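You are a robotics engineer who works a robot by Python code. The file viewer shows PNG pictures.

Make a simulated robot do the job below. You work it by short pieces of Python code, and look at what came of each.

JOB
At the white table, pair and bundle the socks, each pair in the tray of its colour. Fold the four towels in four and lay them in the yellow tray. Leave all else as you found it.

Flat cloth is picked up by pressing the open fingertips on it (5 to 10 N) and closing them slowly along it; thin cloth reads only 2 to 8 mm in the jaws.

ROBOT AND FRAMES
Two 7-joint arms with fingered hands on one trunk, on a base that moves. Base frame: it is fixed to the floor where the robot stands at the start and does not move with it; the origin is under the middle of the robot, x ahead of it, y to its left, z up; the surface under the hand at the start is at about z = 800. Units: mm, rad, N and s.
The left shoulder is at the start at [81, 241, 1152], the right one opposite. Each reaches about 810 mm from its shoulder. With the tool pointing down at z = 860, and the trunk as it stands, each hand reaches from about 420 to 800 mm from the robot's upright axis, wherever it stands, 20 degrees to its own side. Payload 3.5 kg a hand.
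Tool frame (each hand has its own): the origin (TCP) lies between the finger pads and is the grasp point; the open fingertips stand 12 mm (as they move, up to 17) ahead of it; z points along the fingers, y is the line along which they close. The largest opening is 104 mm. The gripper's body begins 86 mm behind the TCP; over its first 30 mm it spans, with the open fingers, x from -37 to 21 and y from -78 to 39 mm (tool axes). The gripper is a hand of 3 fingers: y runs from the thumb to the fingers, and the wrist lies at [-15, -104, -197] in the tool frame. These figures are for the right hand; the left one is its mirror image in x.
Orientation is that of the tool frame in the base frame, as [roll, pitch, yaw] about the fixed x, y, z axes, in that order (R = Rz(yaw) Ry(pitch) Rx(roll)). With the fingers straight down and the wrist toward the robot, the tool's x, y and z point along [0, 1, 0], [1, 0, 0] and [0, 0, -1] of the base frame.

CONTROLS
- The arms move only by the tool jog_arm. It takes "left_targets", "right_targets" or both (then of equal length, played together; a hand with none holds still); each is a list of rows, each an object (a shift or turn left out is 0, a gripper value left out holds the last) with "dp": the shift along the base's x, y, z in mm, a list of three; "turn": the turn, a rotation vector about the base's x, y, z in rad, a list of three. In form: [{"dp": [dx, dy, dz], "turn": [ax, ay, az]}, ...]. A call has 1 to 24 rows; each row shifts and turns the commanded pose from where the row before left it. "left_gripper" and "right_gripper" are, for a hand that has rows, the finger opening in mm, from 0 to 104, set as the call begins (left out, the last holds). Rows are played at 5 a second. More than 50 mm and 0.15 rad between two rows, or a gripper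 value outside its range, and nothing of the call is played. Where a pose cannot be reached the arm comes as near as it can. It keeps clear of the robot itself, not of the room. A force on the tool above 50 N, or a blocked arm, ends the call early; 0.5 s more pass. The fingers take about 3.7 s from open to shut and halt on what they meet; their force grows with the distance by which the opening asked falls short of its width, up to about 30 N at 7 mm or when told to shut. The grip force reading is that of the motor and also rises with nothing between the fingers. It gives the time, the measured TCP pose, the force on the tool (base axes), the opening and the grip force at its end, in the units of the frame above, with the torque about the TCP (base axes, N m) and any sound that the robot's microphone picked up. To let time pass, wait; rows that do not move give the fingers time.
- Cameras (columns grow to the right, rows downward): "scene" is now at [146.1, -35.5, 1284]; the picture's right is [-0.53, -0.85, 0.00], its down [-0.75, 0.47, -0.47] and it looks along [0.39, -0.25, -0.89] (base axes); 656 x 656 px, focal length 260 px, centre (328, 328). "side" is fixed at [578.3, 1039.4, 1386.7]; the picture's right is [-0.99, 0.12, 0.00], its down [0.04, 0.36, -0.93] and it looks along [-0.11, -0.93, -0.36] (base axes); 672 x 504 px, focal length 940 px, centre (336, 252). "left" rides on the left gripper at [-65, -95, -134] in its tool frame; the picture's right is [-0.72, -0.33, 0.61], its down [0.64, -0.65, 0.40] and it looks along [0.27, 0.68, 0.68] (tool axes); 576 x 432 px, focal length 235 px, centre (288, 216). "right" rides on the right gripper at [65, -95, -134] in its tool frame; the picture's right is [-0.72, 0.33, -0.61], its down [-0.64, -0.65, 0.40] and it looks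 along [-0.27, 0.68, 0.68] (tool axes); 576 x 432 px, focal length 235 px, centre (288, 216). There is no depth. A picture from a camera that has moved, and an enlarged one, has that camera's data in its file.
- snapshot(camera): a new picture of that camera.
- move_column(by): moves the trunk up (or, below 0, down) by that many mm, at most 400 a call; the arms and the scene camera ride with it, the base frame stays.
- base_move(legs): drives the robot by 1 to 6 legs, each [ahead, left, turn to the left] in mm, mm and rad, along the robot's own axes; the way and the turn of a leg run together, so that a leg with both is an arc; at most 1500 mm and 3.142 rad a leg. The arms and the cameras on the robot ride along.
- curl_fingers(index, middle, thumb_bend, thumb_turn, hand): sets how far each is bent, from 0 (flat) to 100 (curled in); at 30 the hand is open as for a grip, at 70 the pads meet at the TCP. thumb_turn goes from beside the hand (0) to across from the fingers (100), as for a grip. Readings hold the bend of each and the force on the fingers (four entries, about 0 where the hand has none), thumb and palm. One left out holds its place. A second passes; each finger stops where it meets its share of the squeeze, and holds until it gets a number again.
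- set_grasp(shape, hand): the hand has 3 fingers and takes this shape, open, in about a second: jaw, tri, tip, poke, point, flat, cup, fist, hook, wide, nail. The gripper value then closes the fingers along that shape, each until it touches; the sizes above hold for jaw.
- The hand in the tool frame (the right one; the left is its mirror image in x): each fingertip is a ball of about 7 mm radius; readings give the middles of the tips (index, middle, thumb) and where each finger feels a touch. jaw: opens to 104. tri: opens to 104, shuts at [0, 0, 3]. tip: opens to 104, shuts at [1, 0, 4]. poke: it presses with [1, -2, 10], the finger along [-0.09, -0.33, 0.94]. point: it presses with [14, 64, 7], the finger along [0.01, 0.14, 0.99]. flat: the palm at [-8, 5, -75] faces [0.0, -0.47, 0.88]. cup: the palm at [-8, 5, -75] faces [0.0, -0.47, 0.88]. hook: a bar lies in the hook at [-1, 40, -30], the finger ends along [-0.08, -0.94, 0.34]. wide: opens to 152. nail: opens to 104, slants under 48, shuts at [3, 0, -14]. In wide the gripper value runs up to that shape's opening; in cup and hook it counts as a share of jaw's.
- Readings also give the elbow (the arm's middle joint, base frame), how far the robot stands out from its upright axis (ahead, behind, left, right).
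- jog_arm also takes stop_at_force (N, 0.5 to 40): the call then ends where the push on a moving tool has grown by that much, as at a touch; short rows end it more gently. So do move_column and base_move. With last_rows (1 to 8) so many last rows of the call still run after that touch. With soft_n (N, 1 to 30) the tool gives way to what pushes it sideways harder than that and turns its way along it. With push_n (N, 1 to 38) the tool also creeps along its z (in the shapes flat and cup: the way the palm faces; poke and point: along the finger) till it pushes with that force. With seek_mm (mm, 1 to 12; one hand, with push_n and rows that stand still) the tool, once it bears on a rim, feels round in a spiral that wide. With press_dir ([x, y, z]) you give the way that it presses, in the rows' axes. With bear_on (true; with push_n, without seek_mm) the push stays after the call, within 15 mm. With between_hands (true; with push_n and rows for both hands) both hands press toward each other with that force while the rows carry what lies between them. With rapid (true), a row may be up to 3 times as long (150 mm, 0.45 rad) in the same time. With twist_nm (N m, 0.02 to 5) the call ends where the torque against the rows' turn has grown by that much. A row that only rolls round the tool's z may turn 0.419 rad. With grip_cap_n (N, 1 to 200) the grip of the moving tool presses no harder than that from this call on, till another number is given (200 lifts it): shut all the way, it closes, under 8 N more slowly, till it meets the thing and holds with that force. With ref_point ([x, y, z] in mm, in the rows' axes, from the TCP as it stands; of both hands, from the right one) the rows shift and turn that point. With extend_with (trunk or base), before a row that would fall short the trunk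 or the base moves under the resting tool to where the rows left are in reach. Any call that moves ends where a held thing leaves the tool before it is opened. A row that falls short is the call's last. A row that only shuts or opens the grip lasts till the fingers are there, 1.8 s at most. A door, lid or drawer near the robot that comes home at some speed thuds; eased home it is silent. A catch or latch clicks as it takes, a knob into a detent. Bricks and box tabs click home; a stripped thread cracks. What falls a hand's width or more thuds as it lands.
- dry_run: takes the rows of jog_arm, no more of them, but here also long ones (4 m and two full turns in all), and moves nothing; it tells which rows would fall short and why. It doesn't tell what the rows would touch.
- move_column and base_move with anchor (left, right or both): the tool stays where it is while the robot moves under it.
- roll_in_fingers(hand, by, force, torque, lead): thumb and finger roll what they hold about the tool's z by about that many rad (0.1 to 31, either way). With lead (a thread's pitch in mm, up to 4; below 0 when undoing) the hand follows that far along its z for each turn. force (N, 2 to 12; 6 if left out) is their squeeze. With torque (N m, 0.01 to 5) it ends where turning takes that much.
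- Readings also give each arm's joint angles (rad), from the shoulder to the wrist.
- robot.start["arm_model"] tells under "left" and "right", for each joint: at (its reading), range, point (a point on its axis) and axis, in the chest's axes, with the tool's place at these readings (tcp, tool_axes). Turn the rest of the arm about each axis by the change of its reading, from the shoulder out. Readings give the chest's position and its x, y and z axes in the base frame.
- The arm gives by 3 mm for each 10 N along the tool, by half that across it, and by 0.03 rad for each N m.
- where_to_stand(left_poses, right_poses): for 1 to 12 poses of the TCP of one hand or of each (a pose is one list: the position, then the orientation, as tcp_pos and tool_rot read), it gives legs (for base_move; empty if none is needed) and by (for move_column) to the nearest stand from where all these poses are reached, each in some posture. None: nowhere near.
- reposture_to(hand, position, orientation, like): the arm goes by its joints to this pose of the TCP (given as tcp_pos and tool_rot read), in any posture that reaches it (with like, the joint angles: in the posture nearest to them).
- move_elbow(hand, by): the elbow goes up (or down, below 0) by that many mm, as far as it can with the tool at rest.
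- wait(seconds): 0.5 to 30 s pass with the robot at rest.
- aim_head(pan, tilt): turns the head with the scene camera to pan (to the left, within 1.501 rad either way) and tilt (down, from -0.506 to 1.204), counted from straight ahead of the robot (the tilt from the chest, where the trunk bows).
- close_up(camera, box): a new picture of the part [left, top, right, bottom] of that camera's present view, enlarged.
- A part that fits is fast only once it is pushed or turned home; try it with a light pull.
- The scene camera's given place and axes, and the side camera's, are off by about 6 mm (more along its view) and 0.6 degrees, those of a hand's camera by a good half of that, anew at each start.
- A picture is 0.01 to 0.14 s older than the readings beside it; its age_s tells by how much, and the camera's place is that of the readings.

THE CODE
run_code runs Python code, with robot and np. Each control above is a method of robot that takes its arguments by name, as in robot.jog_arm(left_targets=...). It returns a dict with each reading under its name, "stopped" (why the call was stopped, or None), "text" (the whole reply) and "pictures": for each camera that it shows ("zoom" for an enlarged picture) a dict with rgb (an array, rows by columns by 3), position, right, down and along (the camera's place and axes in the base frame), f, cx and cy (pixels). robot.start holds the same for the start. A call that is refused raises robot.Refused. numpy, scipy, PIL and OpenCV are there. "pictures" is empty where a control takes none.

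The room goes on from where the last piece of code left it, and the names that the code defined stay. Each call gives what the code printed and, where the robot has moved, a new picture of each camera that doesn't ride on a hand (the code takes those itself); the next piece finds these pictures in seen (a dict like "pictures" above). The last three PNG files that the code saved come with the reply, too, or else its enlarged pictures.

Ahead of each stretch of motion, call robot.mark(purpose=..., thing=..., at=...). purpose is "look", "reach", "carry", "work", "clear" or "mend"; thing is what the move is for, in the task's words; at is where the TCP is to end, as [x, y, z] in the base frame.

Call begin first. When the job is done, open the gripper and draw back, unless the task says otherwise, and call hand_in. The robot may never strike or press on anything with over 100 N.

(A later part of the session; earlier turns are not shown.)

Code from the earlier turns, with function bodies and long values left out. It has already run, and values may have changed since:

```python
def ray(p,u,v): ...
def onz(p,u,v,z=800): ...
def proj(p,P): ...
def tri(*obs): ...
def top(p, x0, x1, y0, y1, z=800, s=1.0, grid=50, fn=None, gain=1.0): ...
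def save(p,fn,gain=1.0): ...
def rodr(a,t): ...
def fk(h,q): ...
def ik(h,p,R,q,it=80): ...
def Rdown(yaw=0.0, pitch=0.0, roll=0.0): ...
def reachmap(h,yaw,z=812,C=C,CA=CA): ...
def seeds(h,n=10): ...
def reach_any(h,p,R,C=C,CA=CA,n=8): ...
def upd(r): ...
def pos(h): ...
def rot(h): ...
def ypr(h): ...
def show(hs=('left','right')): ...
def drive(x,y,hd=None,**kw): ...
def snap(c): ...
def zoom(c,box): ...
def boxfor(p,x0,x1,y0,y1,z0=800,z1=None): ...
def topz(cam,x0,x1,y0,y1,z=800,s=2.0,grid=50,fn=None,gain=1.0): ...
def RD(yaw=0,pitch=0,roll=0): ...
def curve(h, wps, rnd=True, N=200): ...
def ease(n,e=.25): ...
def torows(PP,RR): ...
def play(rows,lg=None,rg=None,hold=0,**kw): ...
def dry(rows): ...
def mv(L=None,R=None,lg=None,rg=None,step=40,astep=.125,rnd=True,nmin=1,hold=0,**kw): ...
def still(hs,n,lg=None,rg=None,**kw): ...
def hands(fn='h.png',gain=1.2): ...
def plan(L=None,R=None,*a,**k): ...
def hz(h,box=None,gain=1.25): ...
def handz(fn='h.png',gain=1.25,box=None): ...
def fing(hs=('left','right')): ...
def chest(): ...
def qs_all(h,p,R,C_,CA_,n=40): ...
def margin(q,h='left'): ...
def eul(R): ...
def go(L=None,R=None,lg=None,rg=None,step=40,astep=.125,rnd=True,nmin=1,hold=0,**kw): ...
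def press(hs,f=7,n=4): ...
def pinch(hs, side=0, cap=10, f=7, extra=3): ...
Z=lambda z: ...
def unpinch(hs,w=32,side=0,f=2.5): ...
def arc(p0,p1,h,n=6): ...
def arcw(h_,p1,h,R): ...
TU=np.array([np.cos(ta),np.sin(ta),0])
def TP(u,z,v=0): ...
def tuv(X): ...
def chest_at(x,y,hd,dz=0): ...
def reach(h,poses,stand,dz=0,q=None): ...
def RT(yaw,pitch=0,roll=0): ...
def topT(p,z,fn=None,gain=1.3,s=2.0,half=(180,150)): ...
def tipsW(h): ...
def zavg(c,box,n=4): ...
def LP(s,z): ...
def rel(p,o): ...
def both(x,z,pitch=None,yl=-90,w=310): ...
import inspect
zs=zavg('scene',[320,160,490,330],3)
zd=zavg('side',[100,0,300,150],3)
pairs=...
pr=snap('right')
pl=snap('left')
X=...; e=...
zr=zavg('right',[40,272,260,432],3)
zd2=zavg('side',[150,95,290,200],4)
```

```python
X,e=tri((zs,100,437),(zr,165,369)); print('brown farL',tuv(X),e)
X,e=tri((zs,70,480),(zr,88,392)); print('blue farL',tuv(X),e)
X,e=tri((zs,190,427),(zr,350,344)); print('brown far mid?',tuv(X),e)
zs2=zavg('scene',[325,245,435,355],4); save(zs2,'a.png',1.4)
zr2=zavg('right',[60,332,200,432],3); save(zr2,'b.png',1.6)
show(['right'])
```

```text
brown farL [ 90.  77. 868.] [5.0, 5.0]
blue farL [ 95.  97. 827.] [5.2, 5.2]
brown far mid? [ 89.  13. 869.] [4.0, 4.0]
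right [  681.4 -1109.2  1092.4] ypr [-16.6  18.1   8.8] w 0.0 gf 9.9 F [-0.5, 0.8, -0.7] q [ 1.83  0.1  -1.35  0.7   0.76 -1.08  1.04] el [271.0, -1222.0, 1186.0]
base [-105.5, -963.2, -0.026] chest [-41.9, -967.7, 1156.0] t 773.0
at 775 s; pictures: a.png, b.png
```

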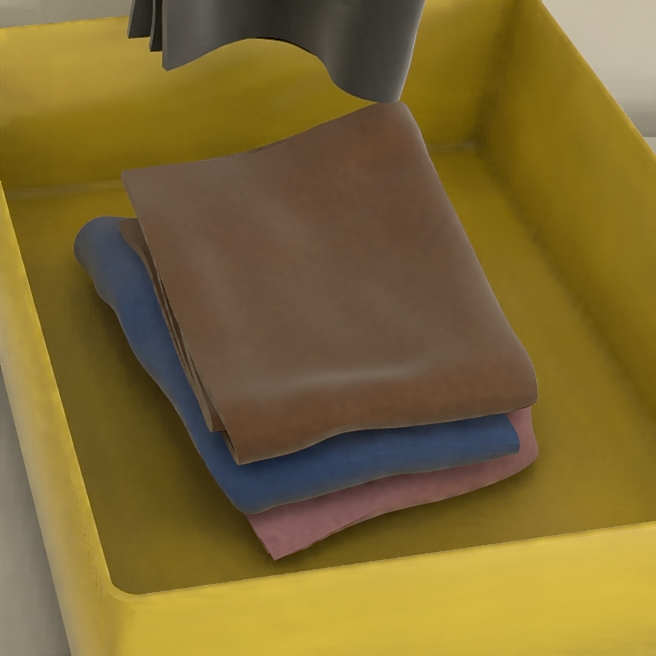

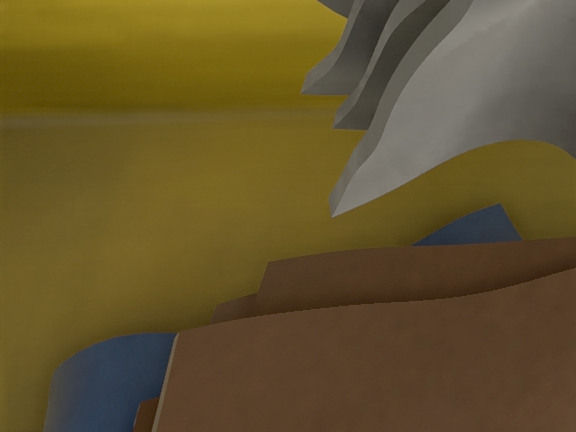

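```python
robot.mark(purpose='carry',thing='black towel: lay it on the stack in the yellow tray',at=TP(-62,900,10).round().tolist())
r=go(R=[(TP(117,1070,8),RT(-10,22)),(TP(119,1050,8),RT(-7,24))],step=12,astep=.07)
show(['right'])
zs=zavg('scene',[320,180,490,350],3); save(zs,'a.png',1.8)
zd=zavg('side',[110,20,290,155],3); save(zd,'b.png',1.8)
save(snap('right'),'c.png',1.6)
```

```text
right [  687.5 -1108.3  1049.6] ypr [-5.6 23.2  6.4] w 0.0 gf 9.8 F [-0.3, 1.4, -0.9] q [ 1.74  0.22 -1.41  0.88  0.73 -0.89  1.01] el [268.9, -1258.0, 1157.0]
base [-105.5, -963.2, -0.026] chest [-41.9, -967.9, 1156.0] t 775.9
at 777 s; pictures: scene, side, a.png, b.png, c.png
```

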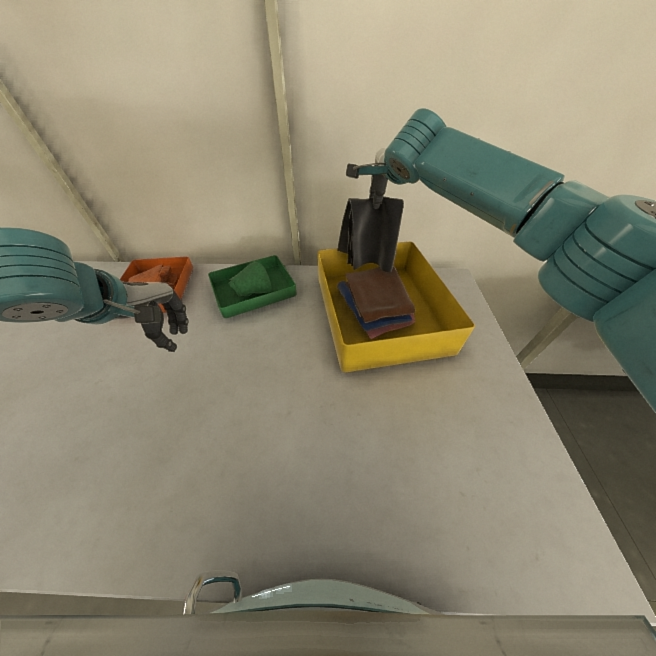

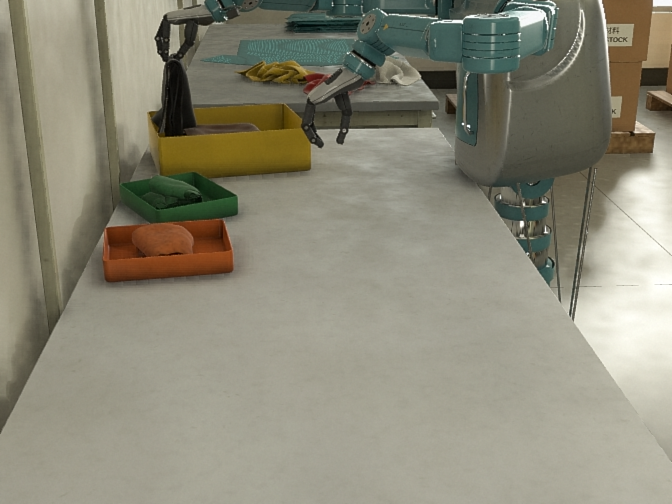

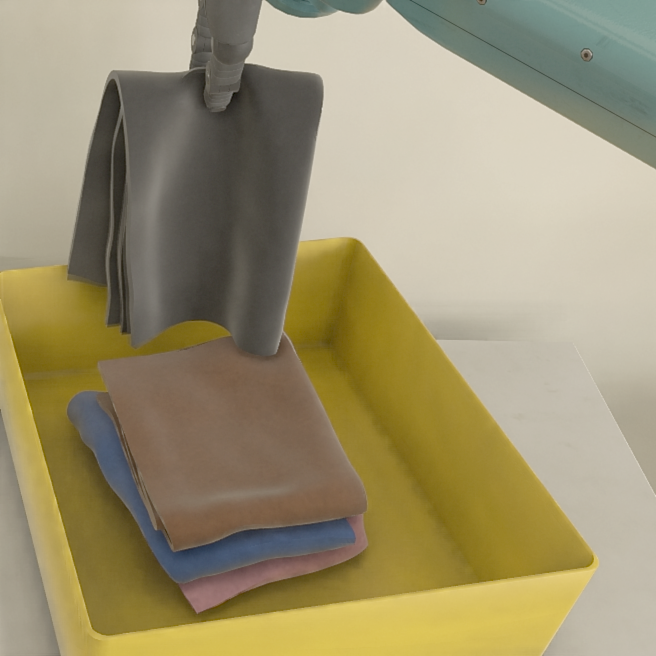

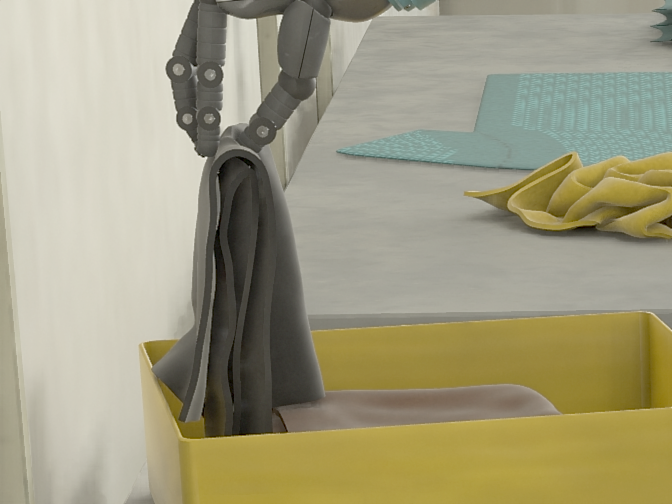

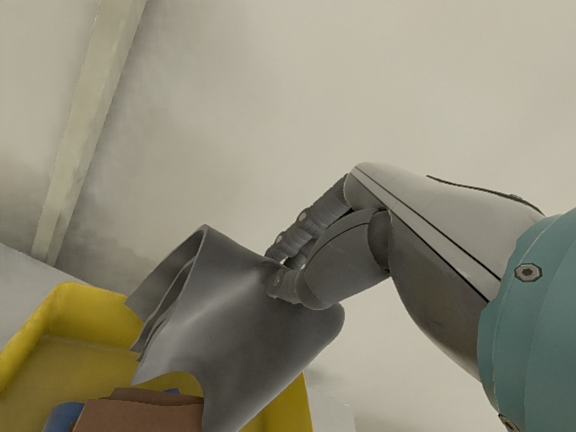

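```python
r=go(R=[(TP(100,1042,9),None),(TP(62,1023,10),RT(-7,22)),(TP(4,972,10),None)],step=15,astep=.07)
show(['right'])
zs=zavg('scene',[320,200,480,360],3); save(zs,'a.png',1.8)
zd=zavg('side',[130,40,310,175],3); save(zd,'b.png',1.8)
save(snap('right'),'c.png',1.6)
```

```text
right [  573.4 -1122.1   972.2] ypr [-5.9 21.3  5.7] w 0.0 gf 10.3 F [0.5, 0.5, -1.4] q [ 1.58  0.57 -1.46  1.63  0.49 -1.16  1.38] el [232.0, -1356.1, 1112.0]
base [-105.5, -963.2, -0.026] chest [-42.1, -967.8, 1156.6] t 780.0
at 780 s; pictures: scene, side, a.png, b.png, c.png
```

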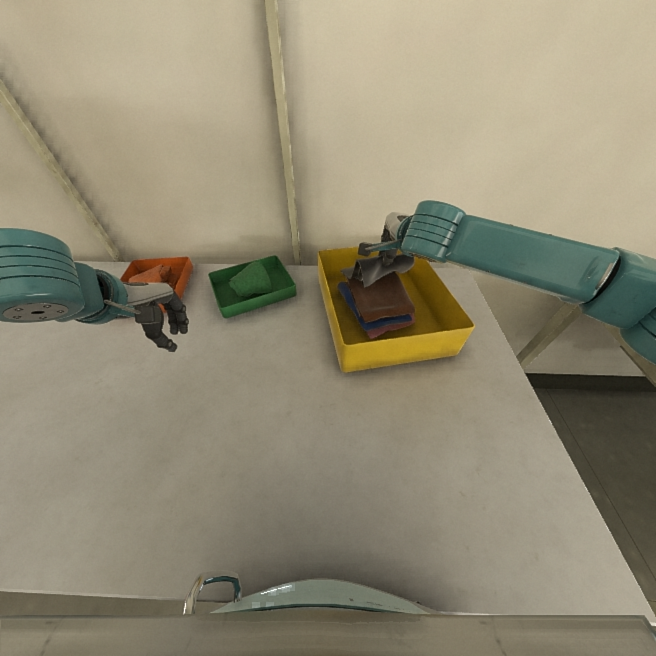

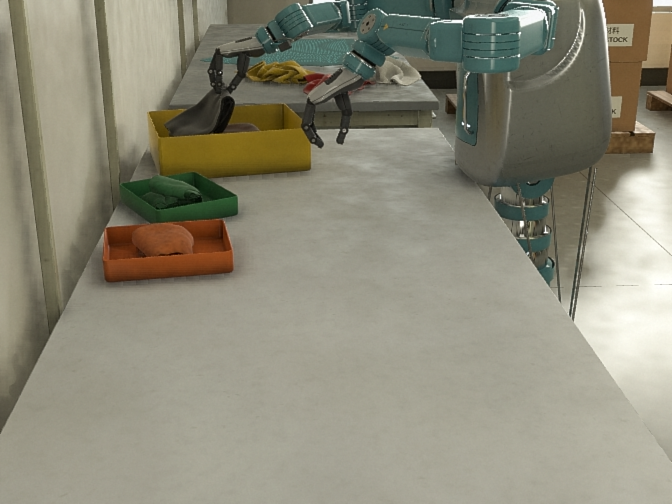

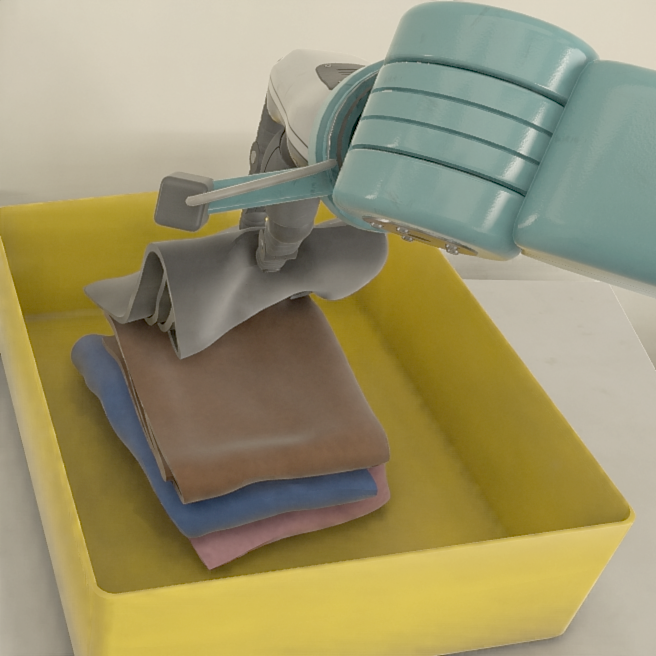

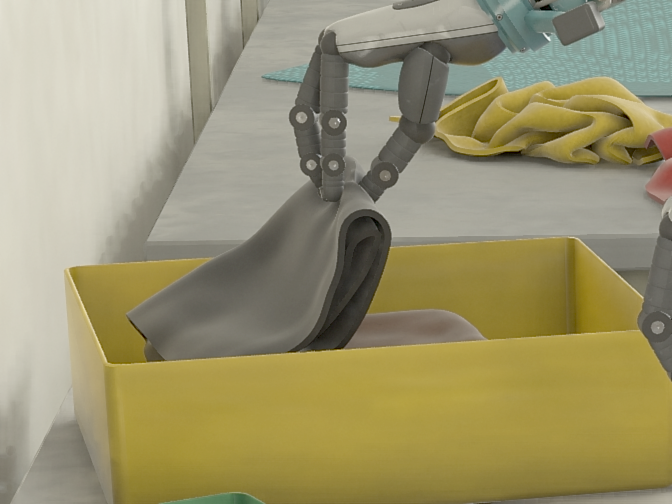

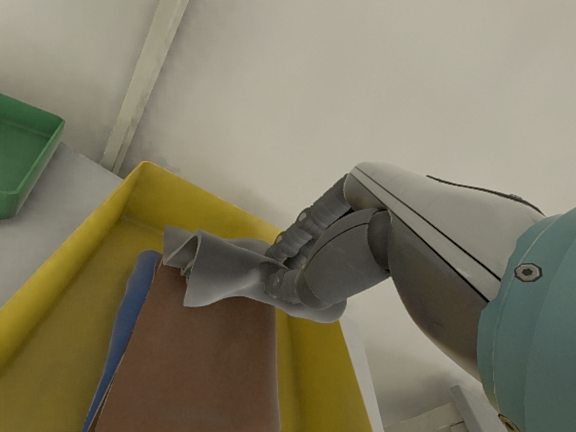

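```python
zr=zavg('right',[140,200,360,365],4); save(zr,'a.png',1.6)
zs=zavg('scene',[335,245,420,330],4); save(zs,'b.png',1.8)
```

```text
at 780 s; pictures: a.png, b.png
```

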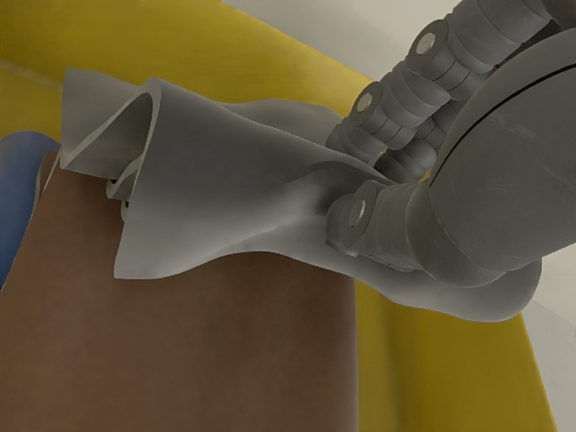

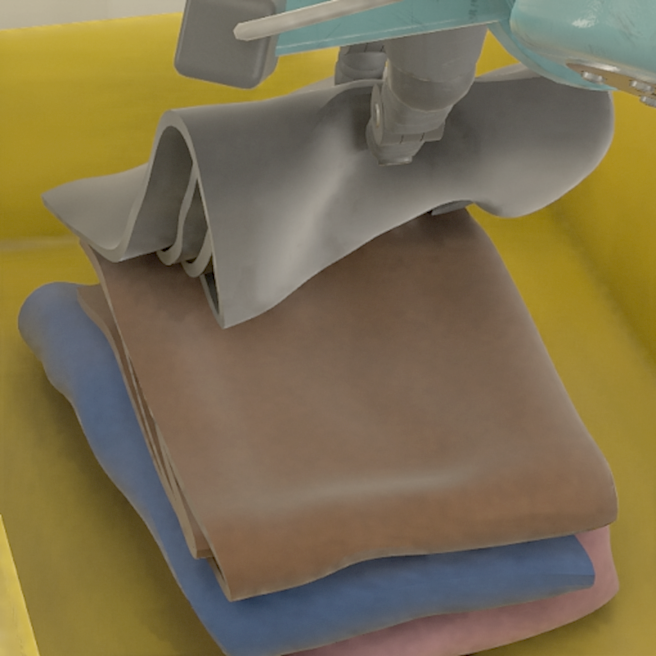

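```python
print([tuv(onz(zs,*uv,z)) for uv,z in [((170,115),975),((610,110),970),((225,325),872),((45,195),880)]])
r=go(R=[(TP(-44,928,13),None),(TP(-68,902,14),RT(-7,23))],step=14,astep=.07)
show(['right'])
zs=zavg('scene',[325,225,465,365],3); save(zs,'a.png',1.8)
zd=zavg('side',[140,50,320,185],3); save(zd,'b.png',1.8)
save(snap('right'),'c.png',1.6)
```

```text
[array([ -6.,  85., 975.]), array([-19., -43., 970.]), array([ 21.,  50., 872.]), array([ 91.,  97., 880.])]
right [  501.5 -1129.3   902. ] ypr [-5.8 21.9  5.7] w 0.0 gf 9.8 F [1.1, 0.9, 0.1] q [ 1.41  0.7  -1.52  1.92  0.25 -1.24  1.57] el [200.0, -1388.0, 1072.0]
base [-105.5, -963.2, -0.026] chest [-42.0, -967.8, 1156.2] t 782.1
at 782 s; pictures: scene, side, a.png, b.png, c.png
```

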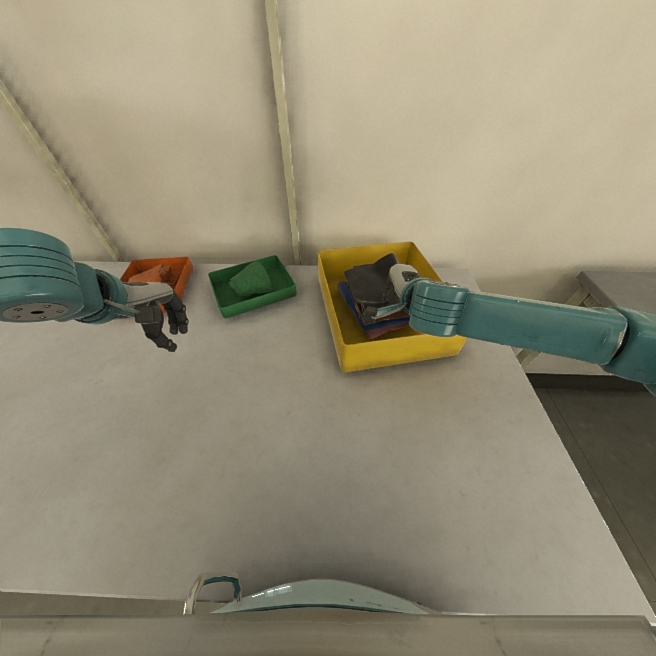

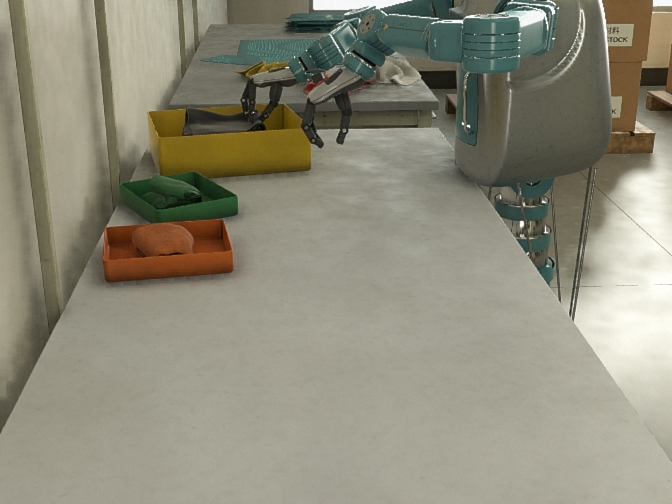

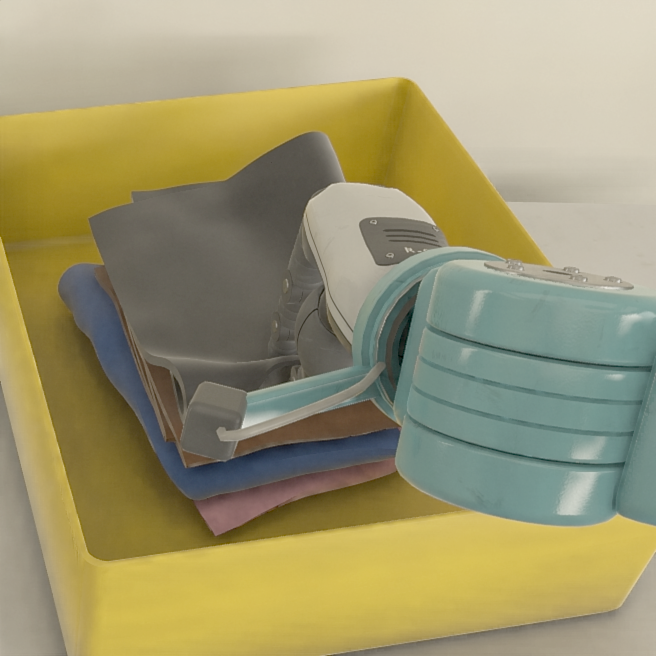

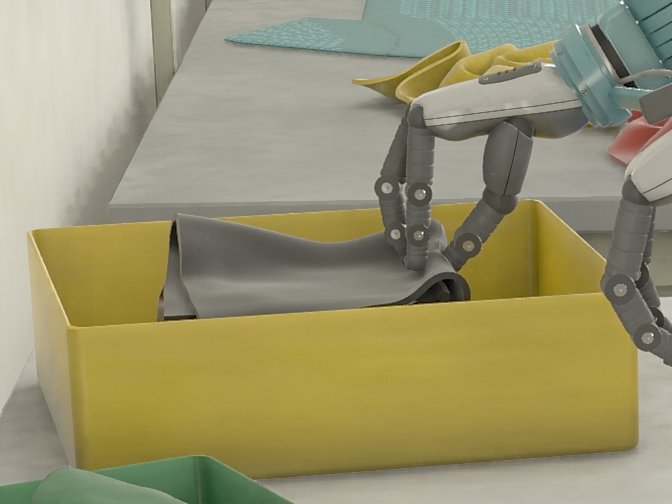

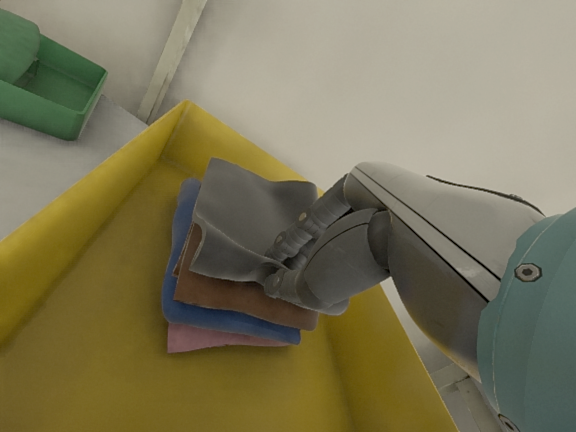

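```python
zd=zavg('side',[170,95,282,179],4); save(zd,'a.png',2.0)
zr=zavg('right',[150,140,370,305],4); save(zr,'b.png',1.7)
zs=zavg('scene',[335,245,405,315],4); save(zs,'c.png',2.0)
X,e=tri((zs,*proj(zs,onz(seen['scene'],392.5,253.5,900))[0]),(seen['side'],188,107)); print(tuv(X),e)
```

```text
[ 84. -38. 919.] [1.4, 1.4]
at 782 s; pictures: a.png, b.png, c.png
```

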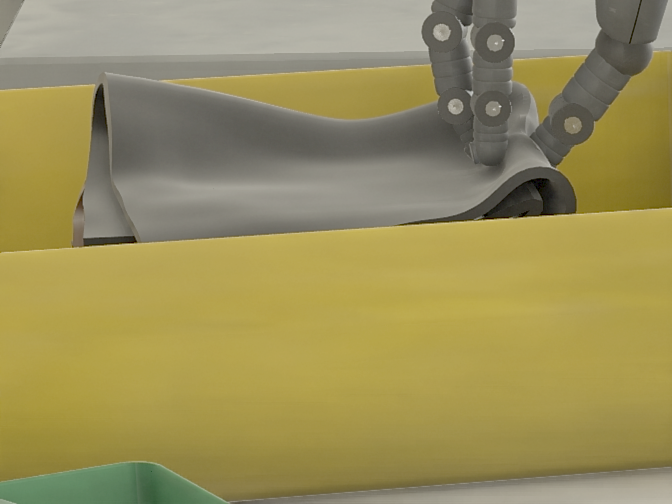

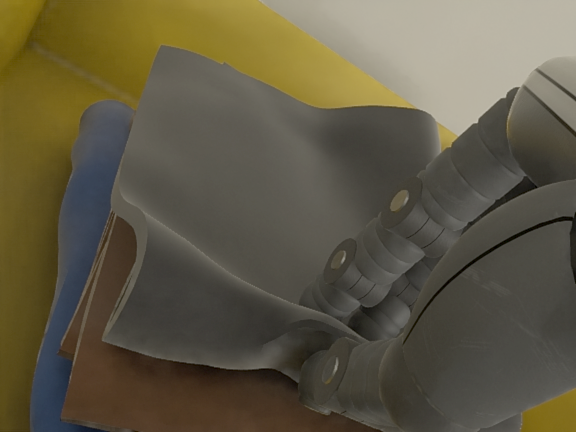

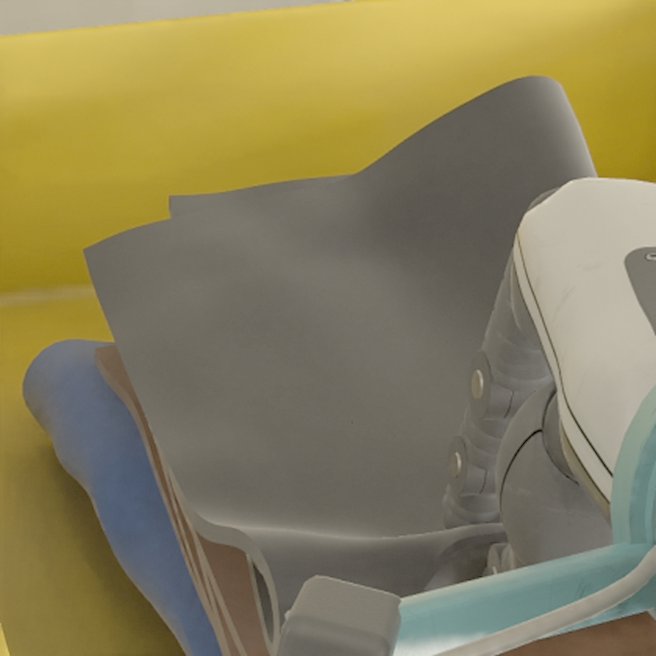

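```python
robot.mark(purpose='clear',thing='black towel',at=TP(-110,1000,-45).round().tolist())
y=rot('right')[:,1]
d=-(y+TU)/2*2.9
r=play({'right':[{'dp':d.tolist()}]*8},rg=44)
p=pos('right')
r=go(R=[(p+[0,0,42],None),(TP(-125,1005,-55),RT(-4,8))],step=20,astep=.08)
show(['right'])
zs=zavg('scene',[325,235,445,355],4); save(zs,'a.png',1.8)
zd=zavg('side',[150,80,310,200],4); save(zd,'b.png',1.8)
save(snap('right'),'c.png',1.6)
```

```text
right [  455.6 -1205.8  1005.4] ypr [-4.1  7.6  1.7] w 44.4 gf 0.0 F [-0.6, 1.1, 0.1] q [ 1.68  0.94 -1.38  2.02  0.9  -1.35  1.16] el [163.0, -1442.0, 1146.0]
base [-105.5, -963.2, -0.026] chest [-42.1, -967.8, 1156.5] t 786.8
at 787 s; pictures: scene, side, a.png, b.png, c.png
```

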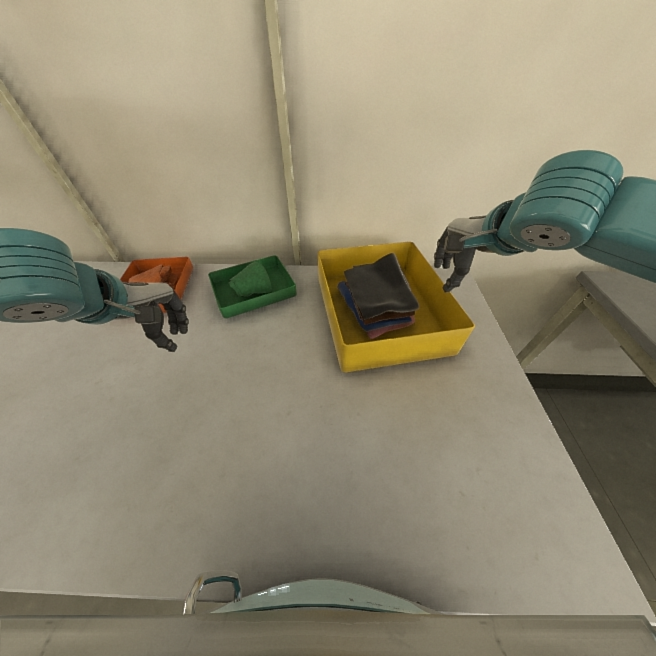

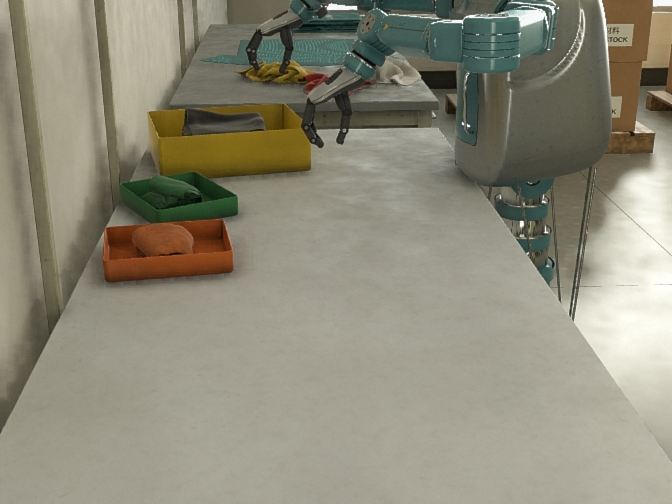

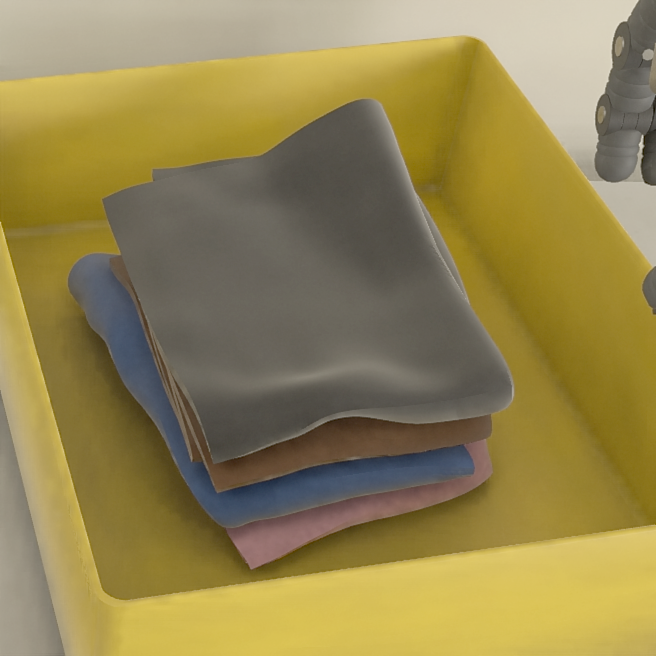

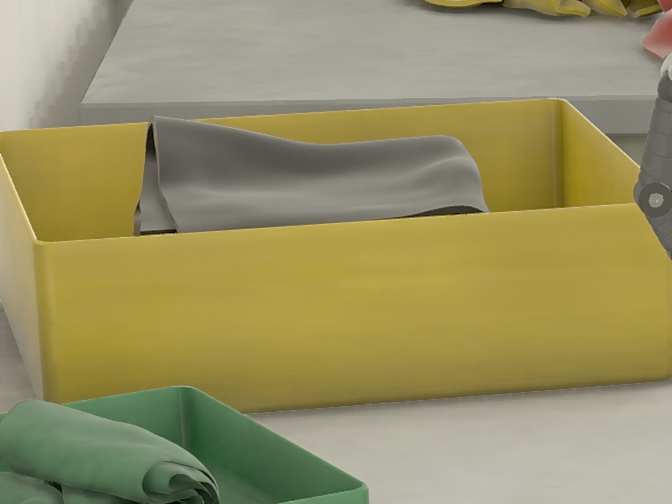

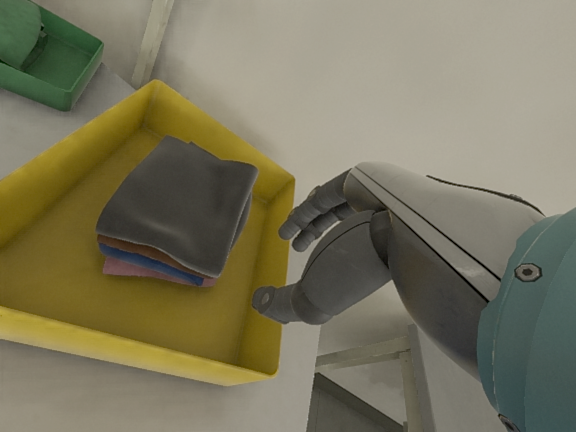

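```python
zr=zavg('right',[80,125,300,290],5); save(zr,'a.png',1.8)
zr2=zavg('right',[180,145,290,228],5); save(zr2,'b.png',2.2)
for k,(a,b) in {'farL':((104,200),(166,137)),'farR':((372,100),(255,167)),'nearL':((214,461),(97,230)),'nearR':((511,398),(219,275))}.items():
    X,e=tri((zs,*a),(seen['right'] if 'right' in seen else snap('right'),*b)); print(k,tuv(X),e)
```

```text
farL [103.  84. 862.] [2.6, 2.6]
farR [103. -49. 907.] [0.7, 0.7]
nearL [-77.  75. 856.] [1.8, 1.8]
nearR [-80. -56. 875.] [2.4, 2.4]
at 787 s; pictures: a.png, b.png
```

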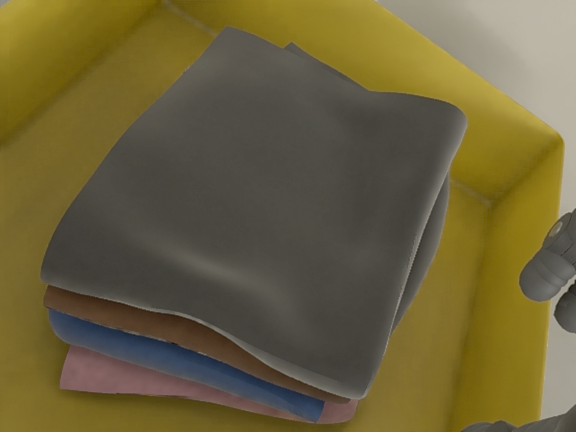

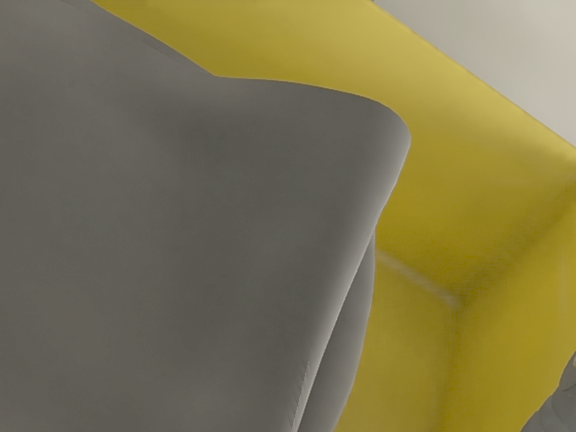

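```python
E=TP(-170,1000,-205)
robot.mark(purpose='clear',thing='yellow tray: draw both hands back',at=E.round().tolist())
pL=pos('left')
r=go(L=[(pL+[-50,20,45],None)],R=[(E,RT(38,6))],lg=70,rg=70,step=24,astep=.1)
show(['left','right'])
pr=snap('right'); save(pr,'a.png',1.5)
c=proj(pr,TP(10,860,0))[0]; print(c)
bx=[max(0,c[0]-85),max(0,c[1]-64)]; bx+= [bx[0]+170,bx[1]+128]
zr=zavg('right',bx,5); save(zr,'b.png',1.9)
zs=zavg('scene',[110,170,490,400],3); save(zs,'c.png',1.3)
```

```text
left [ 321.  -700.9  989.4] ypr [ 1.4 -2.9  0. ] w 69.5 gf 0.0 F [0.4, 0.0, 0.8] q [ 1.91  1.34 -1.58  2.47  1.16 -1.42  1.22] el [91.0, -444.0, 1169.0]
right [  432.9 -1361.2   999.8] ypr [37.8  5.7 -2.8] w 67.2 gf 0.1 F [0.1, 0.7, 0.0] q [ 1.6   1.3  -1.3   1.64  1.79 -1.01 -0.44] el [67.0, -1496.0, 1147.0]
base [-105.5, -963.2, -0.026] chest [-42.3, -967.8, 1156.9] t 789.4
[235.85101977 147.90733899]
at 789 s; pictures: scene, side, a.png, b.png, c.png
```

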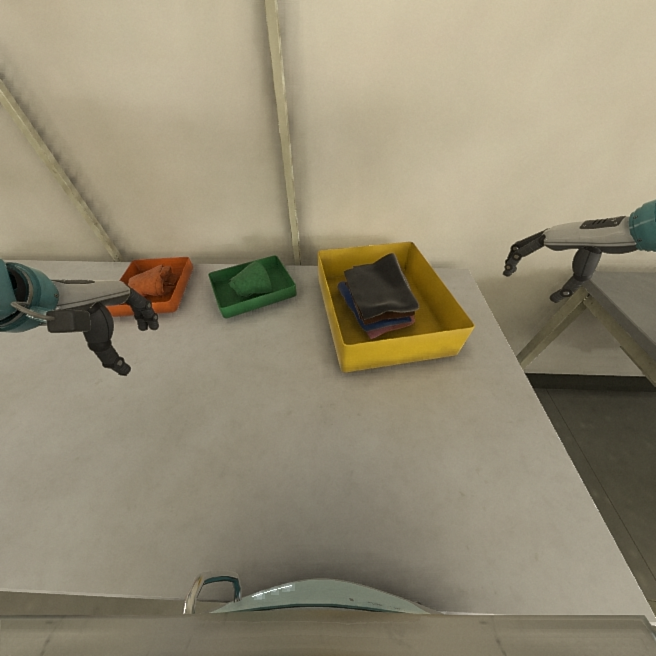

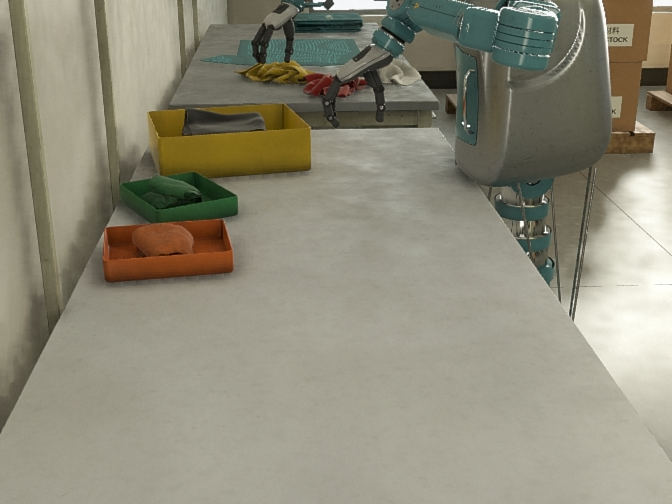

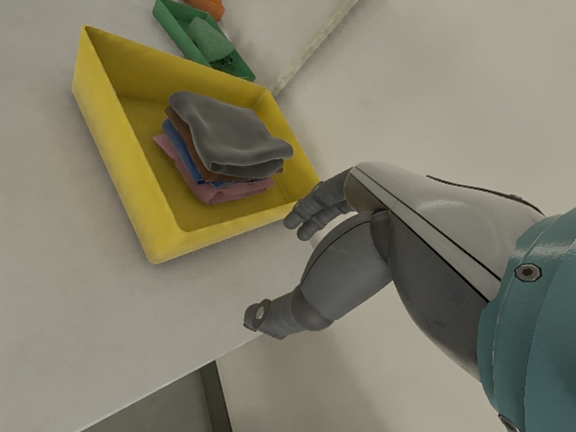

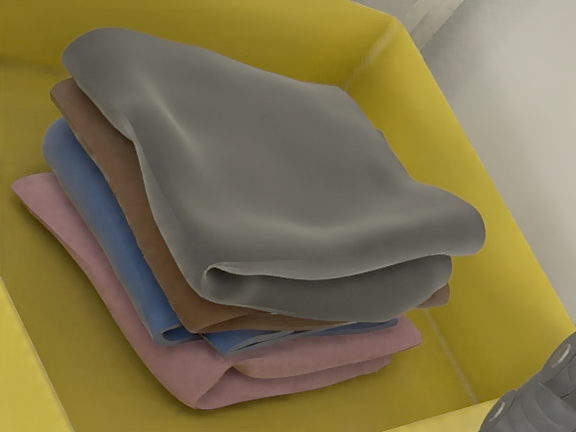

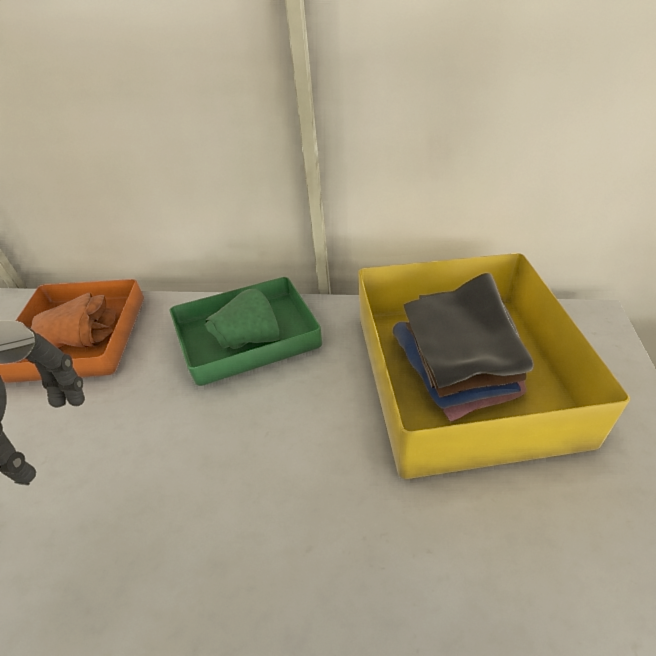

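Request:
hand_in()

```text
Handed in.
```

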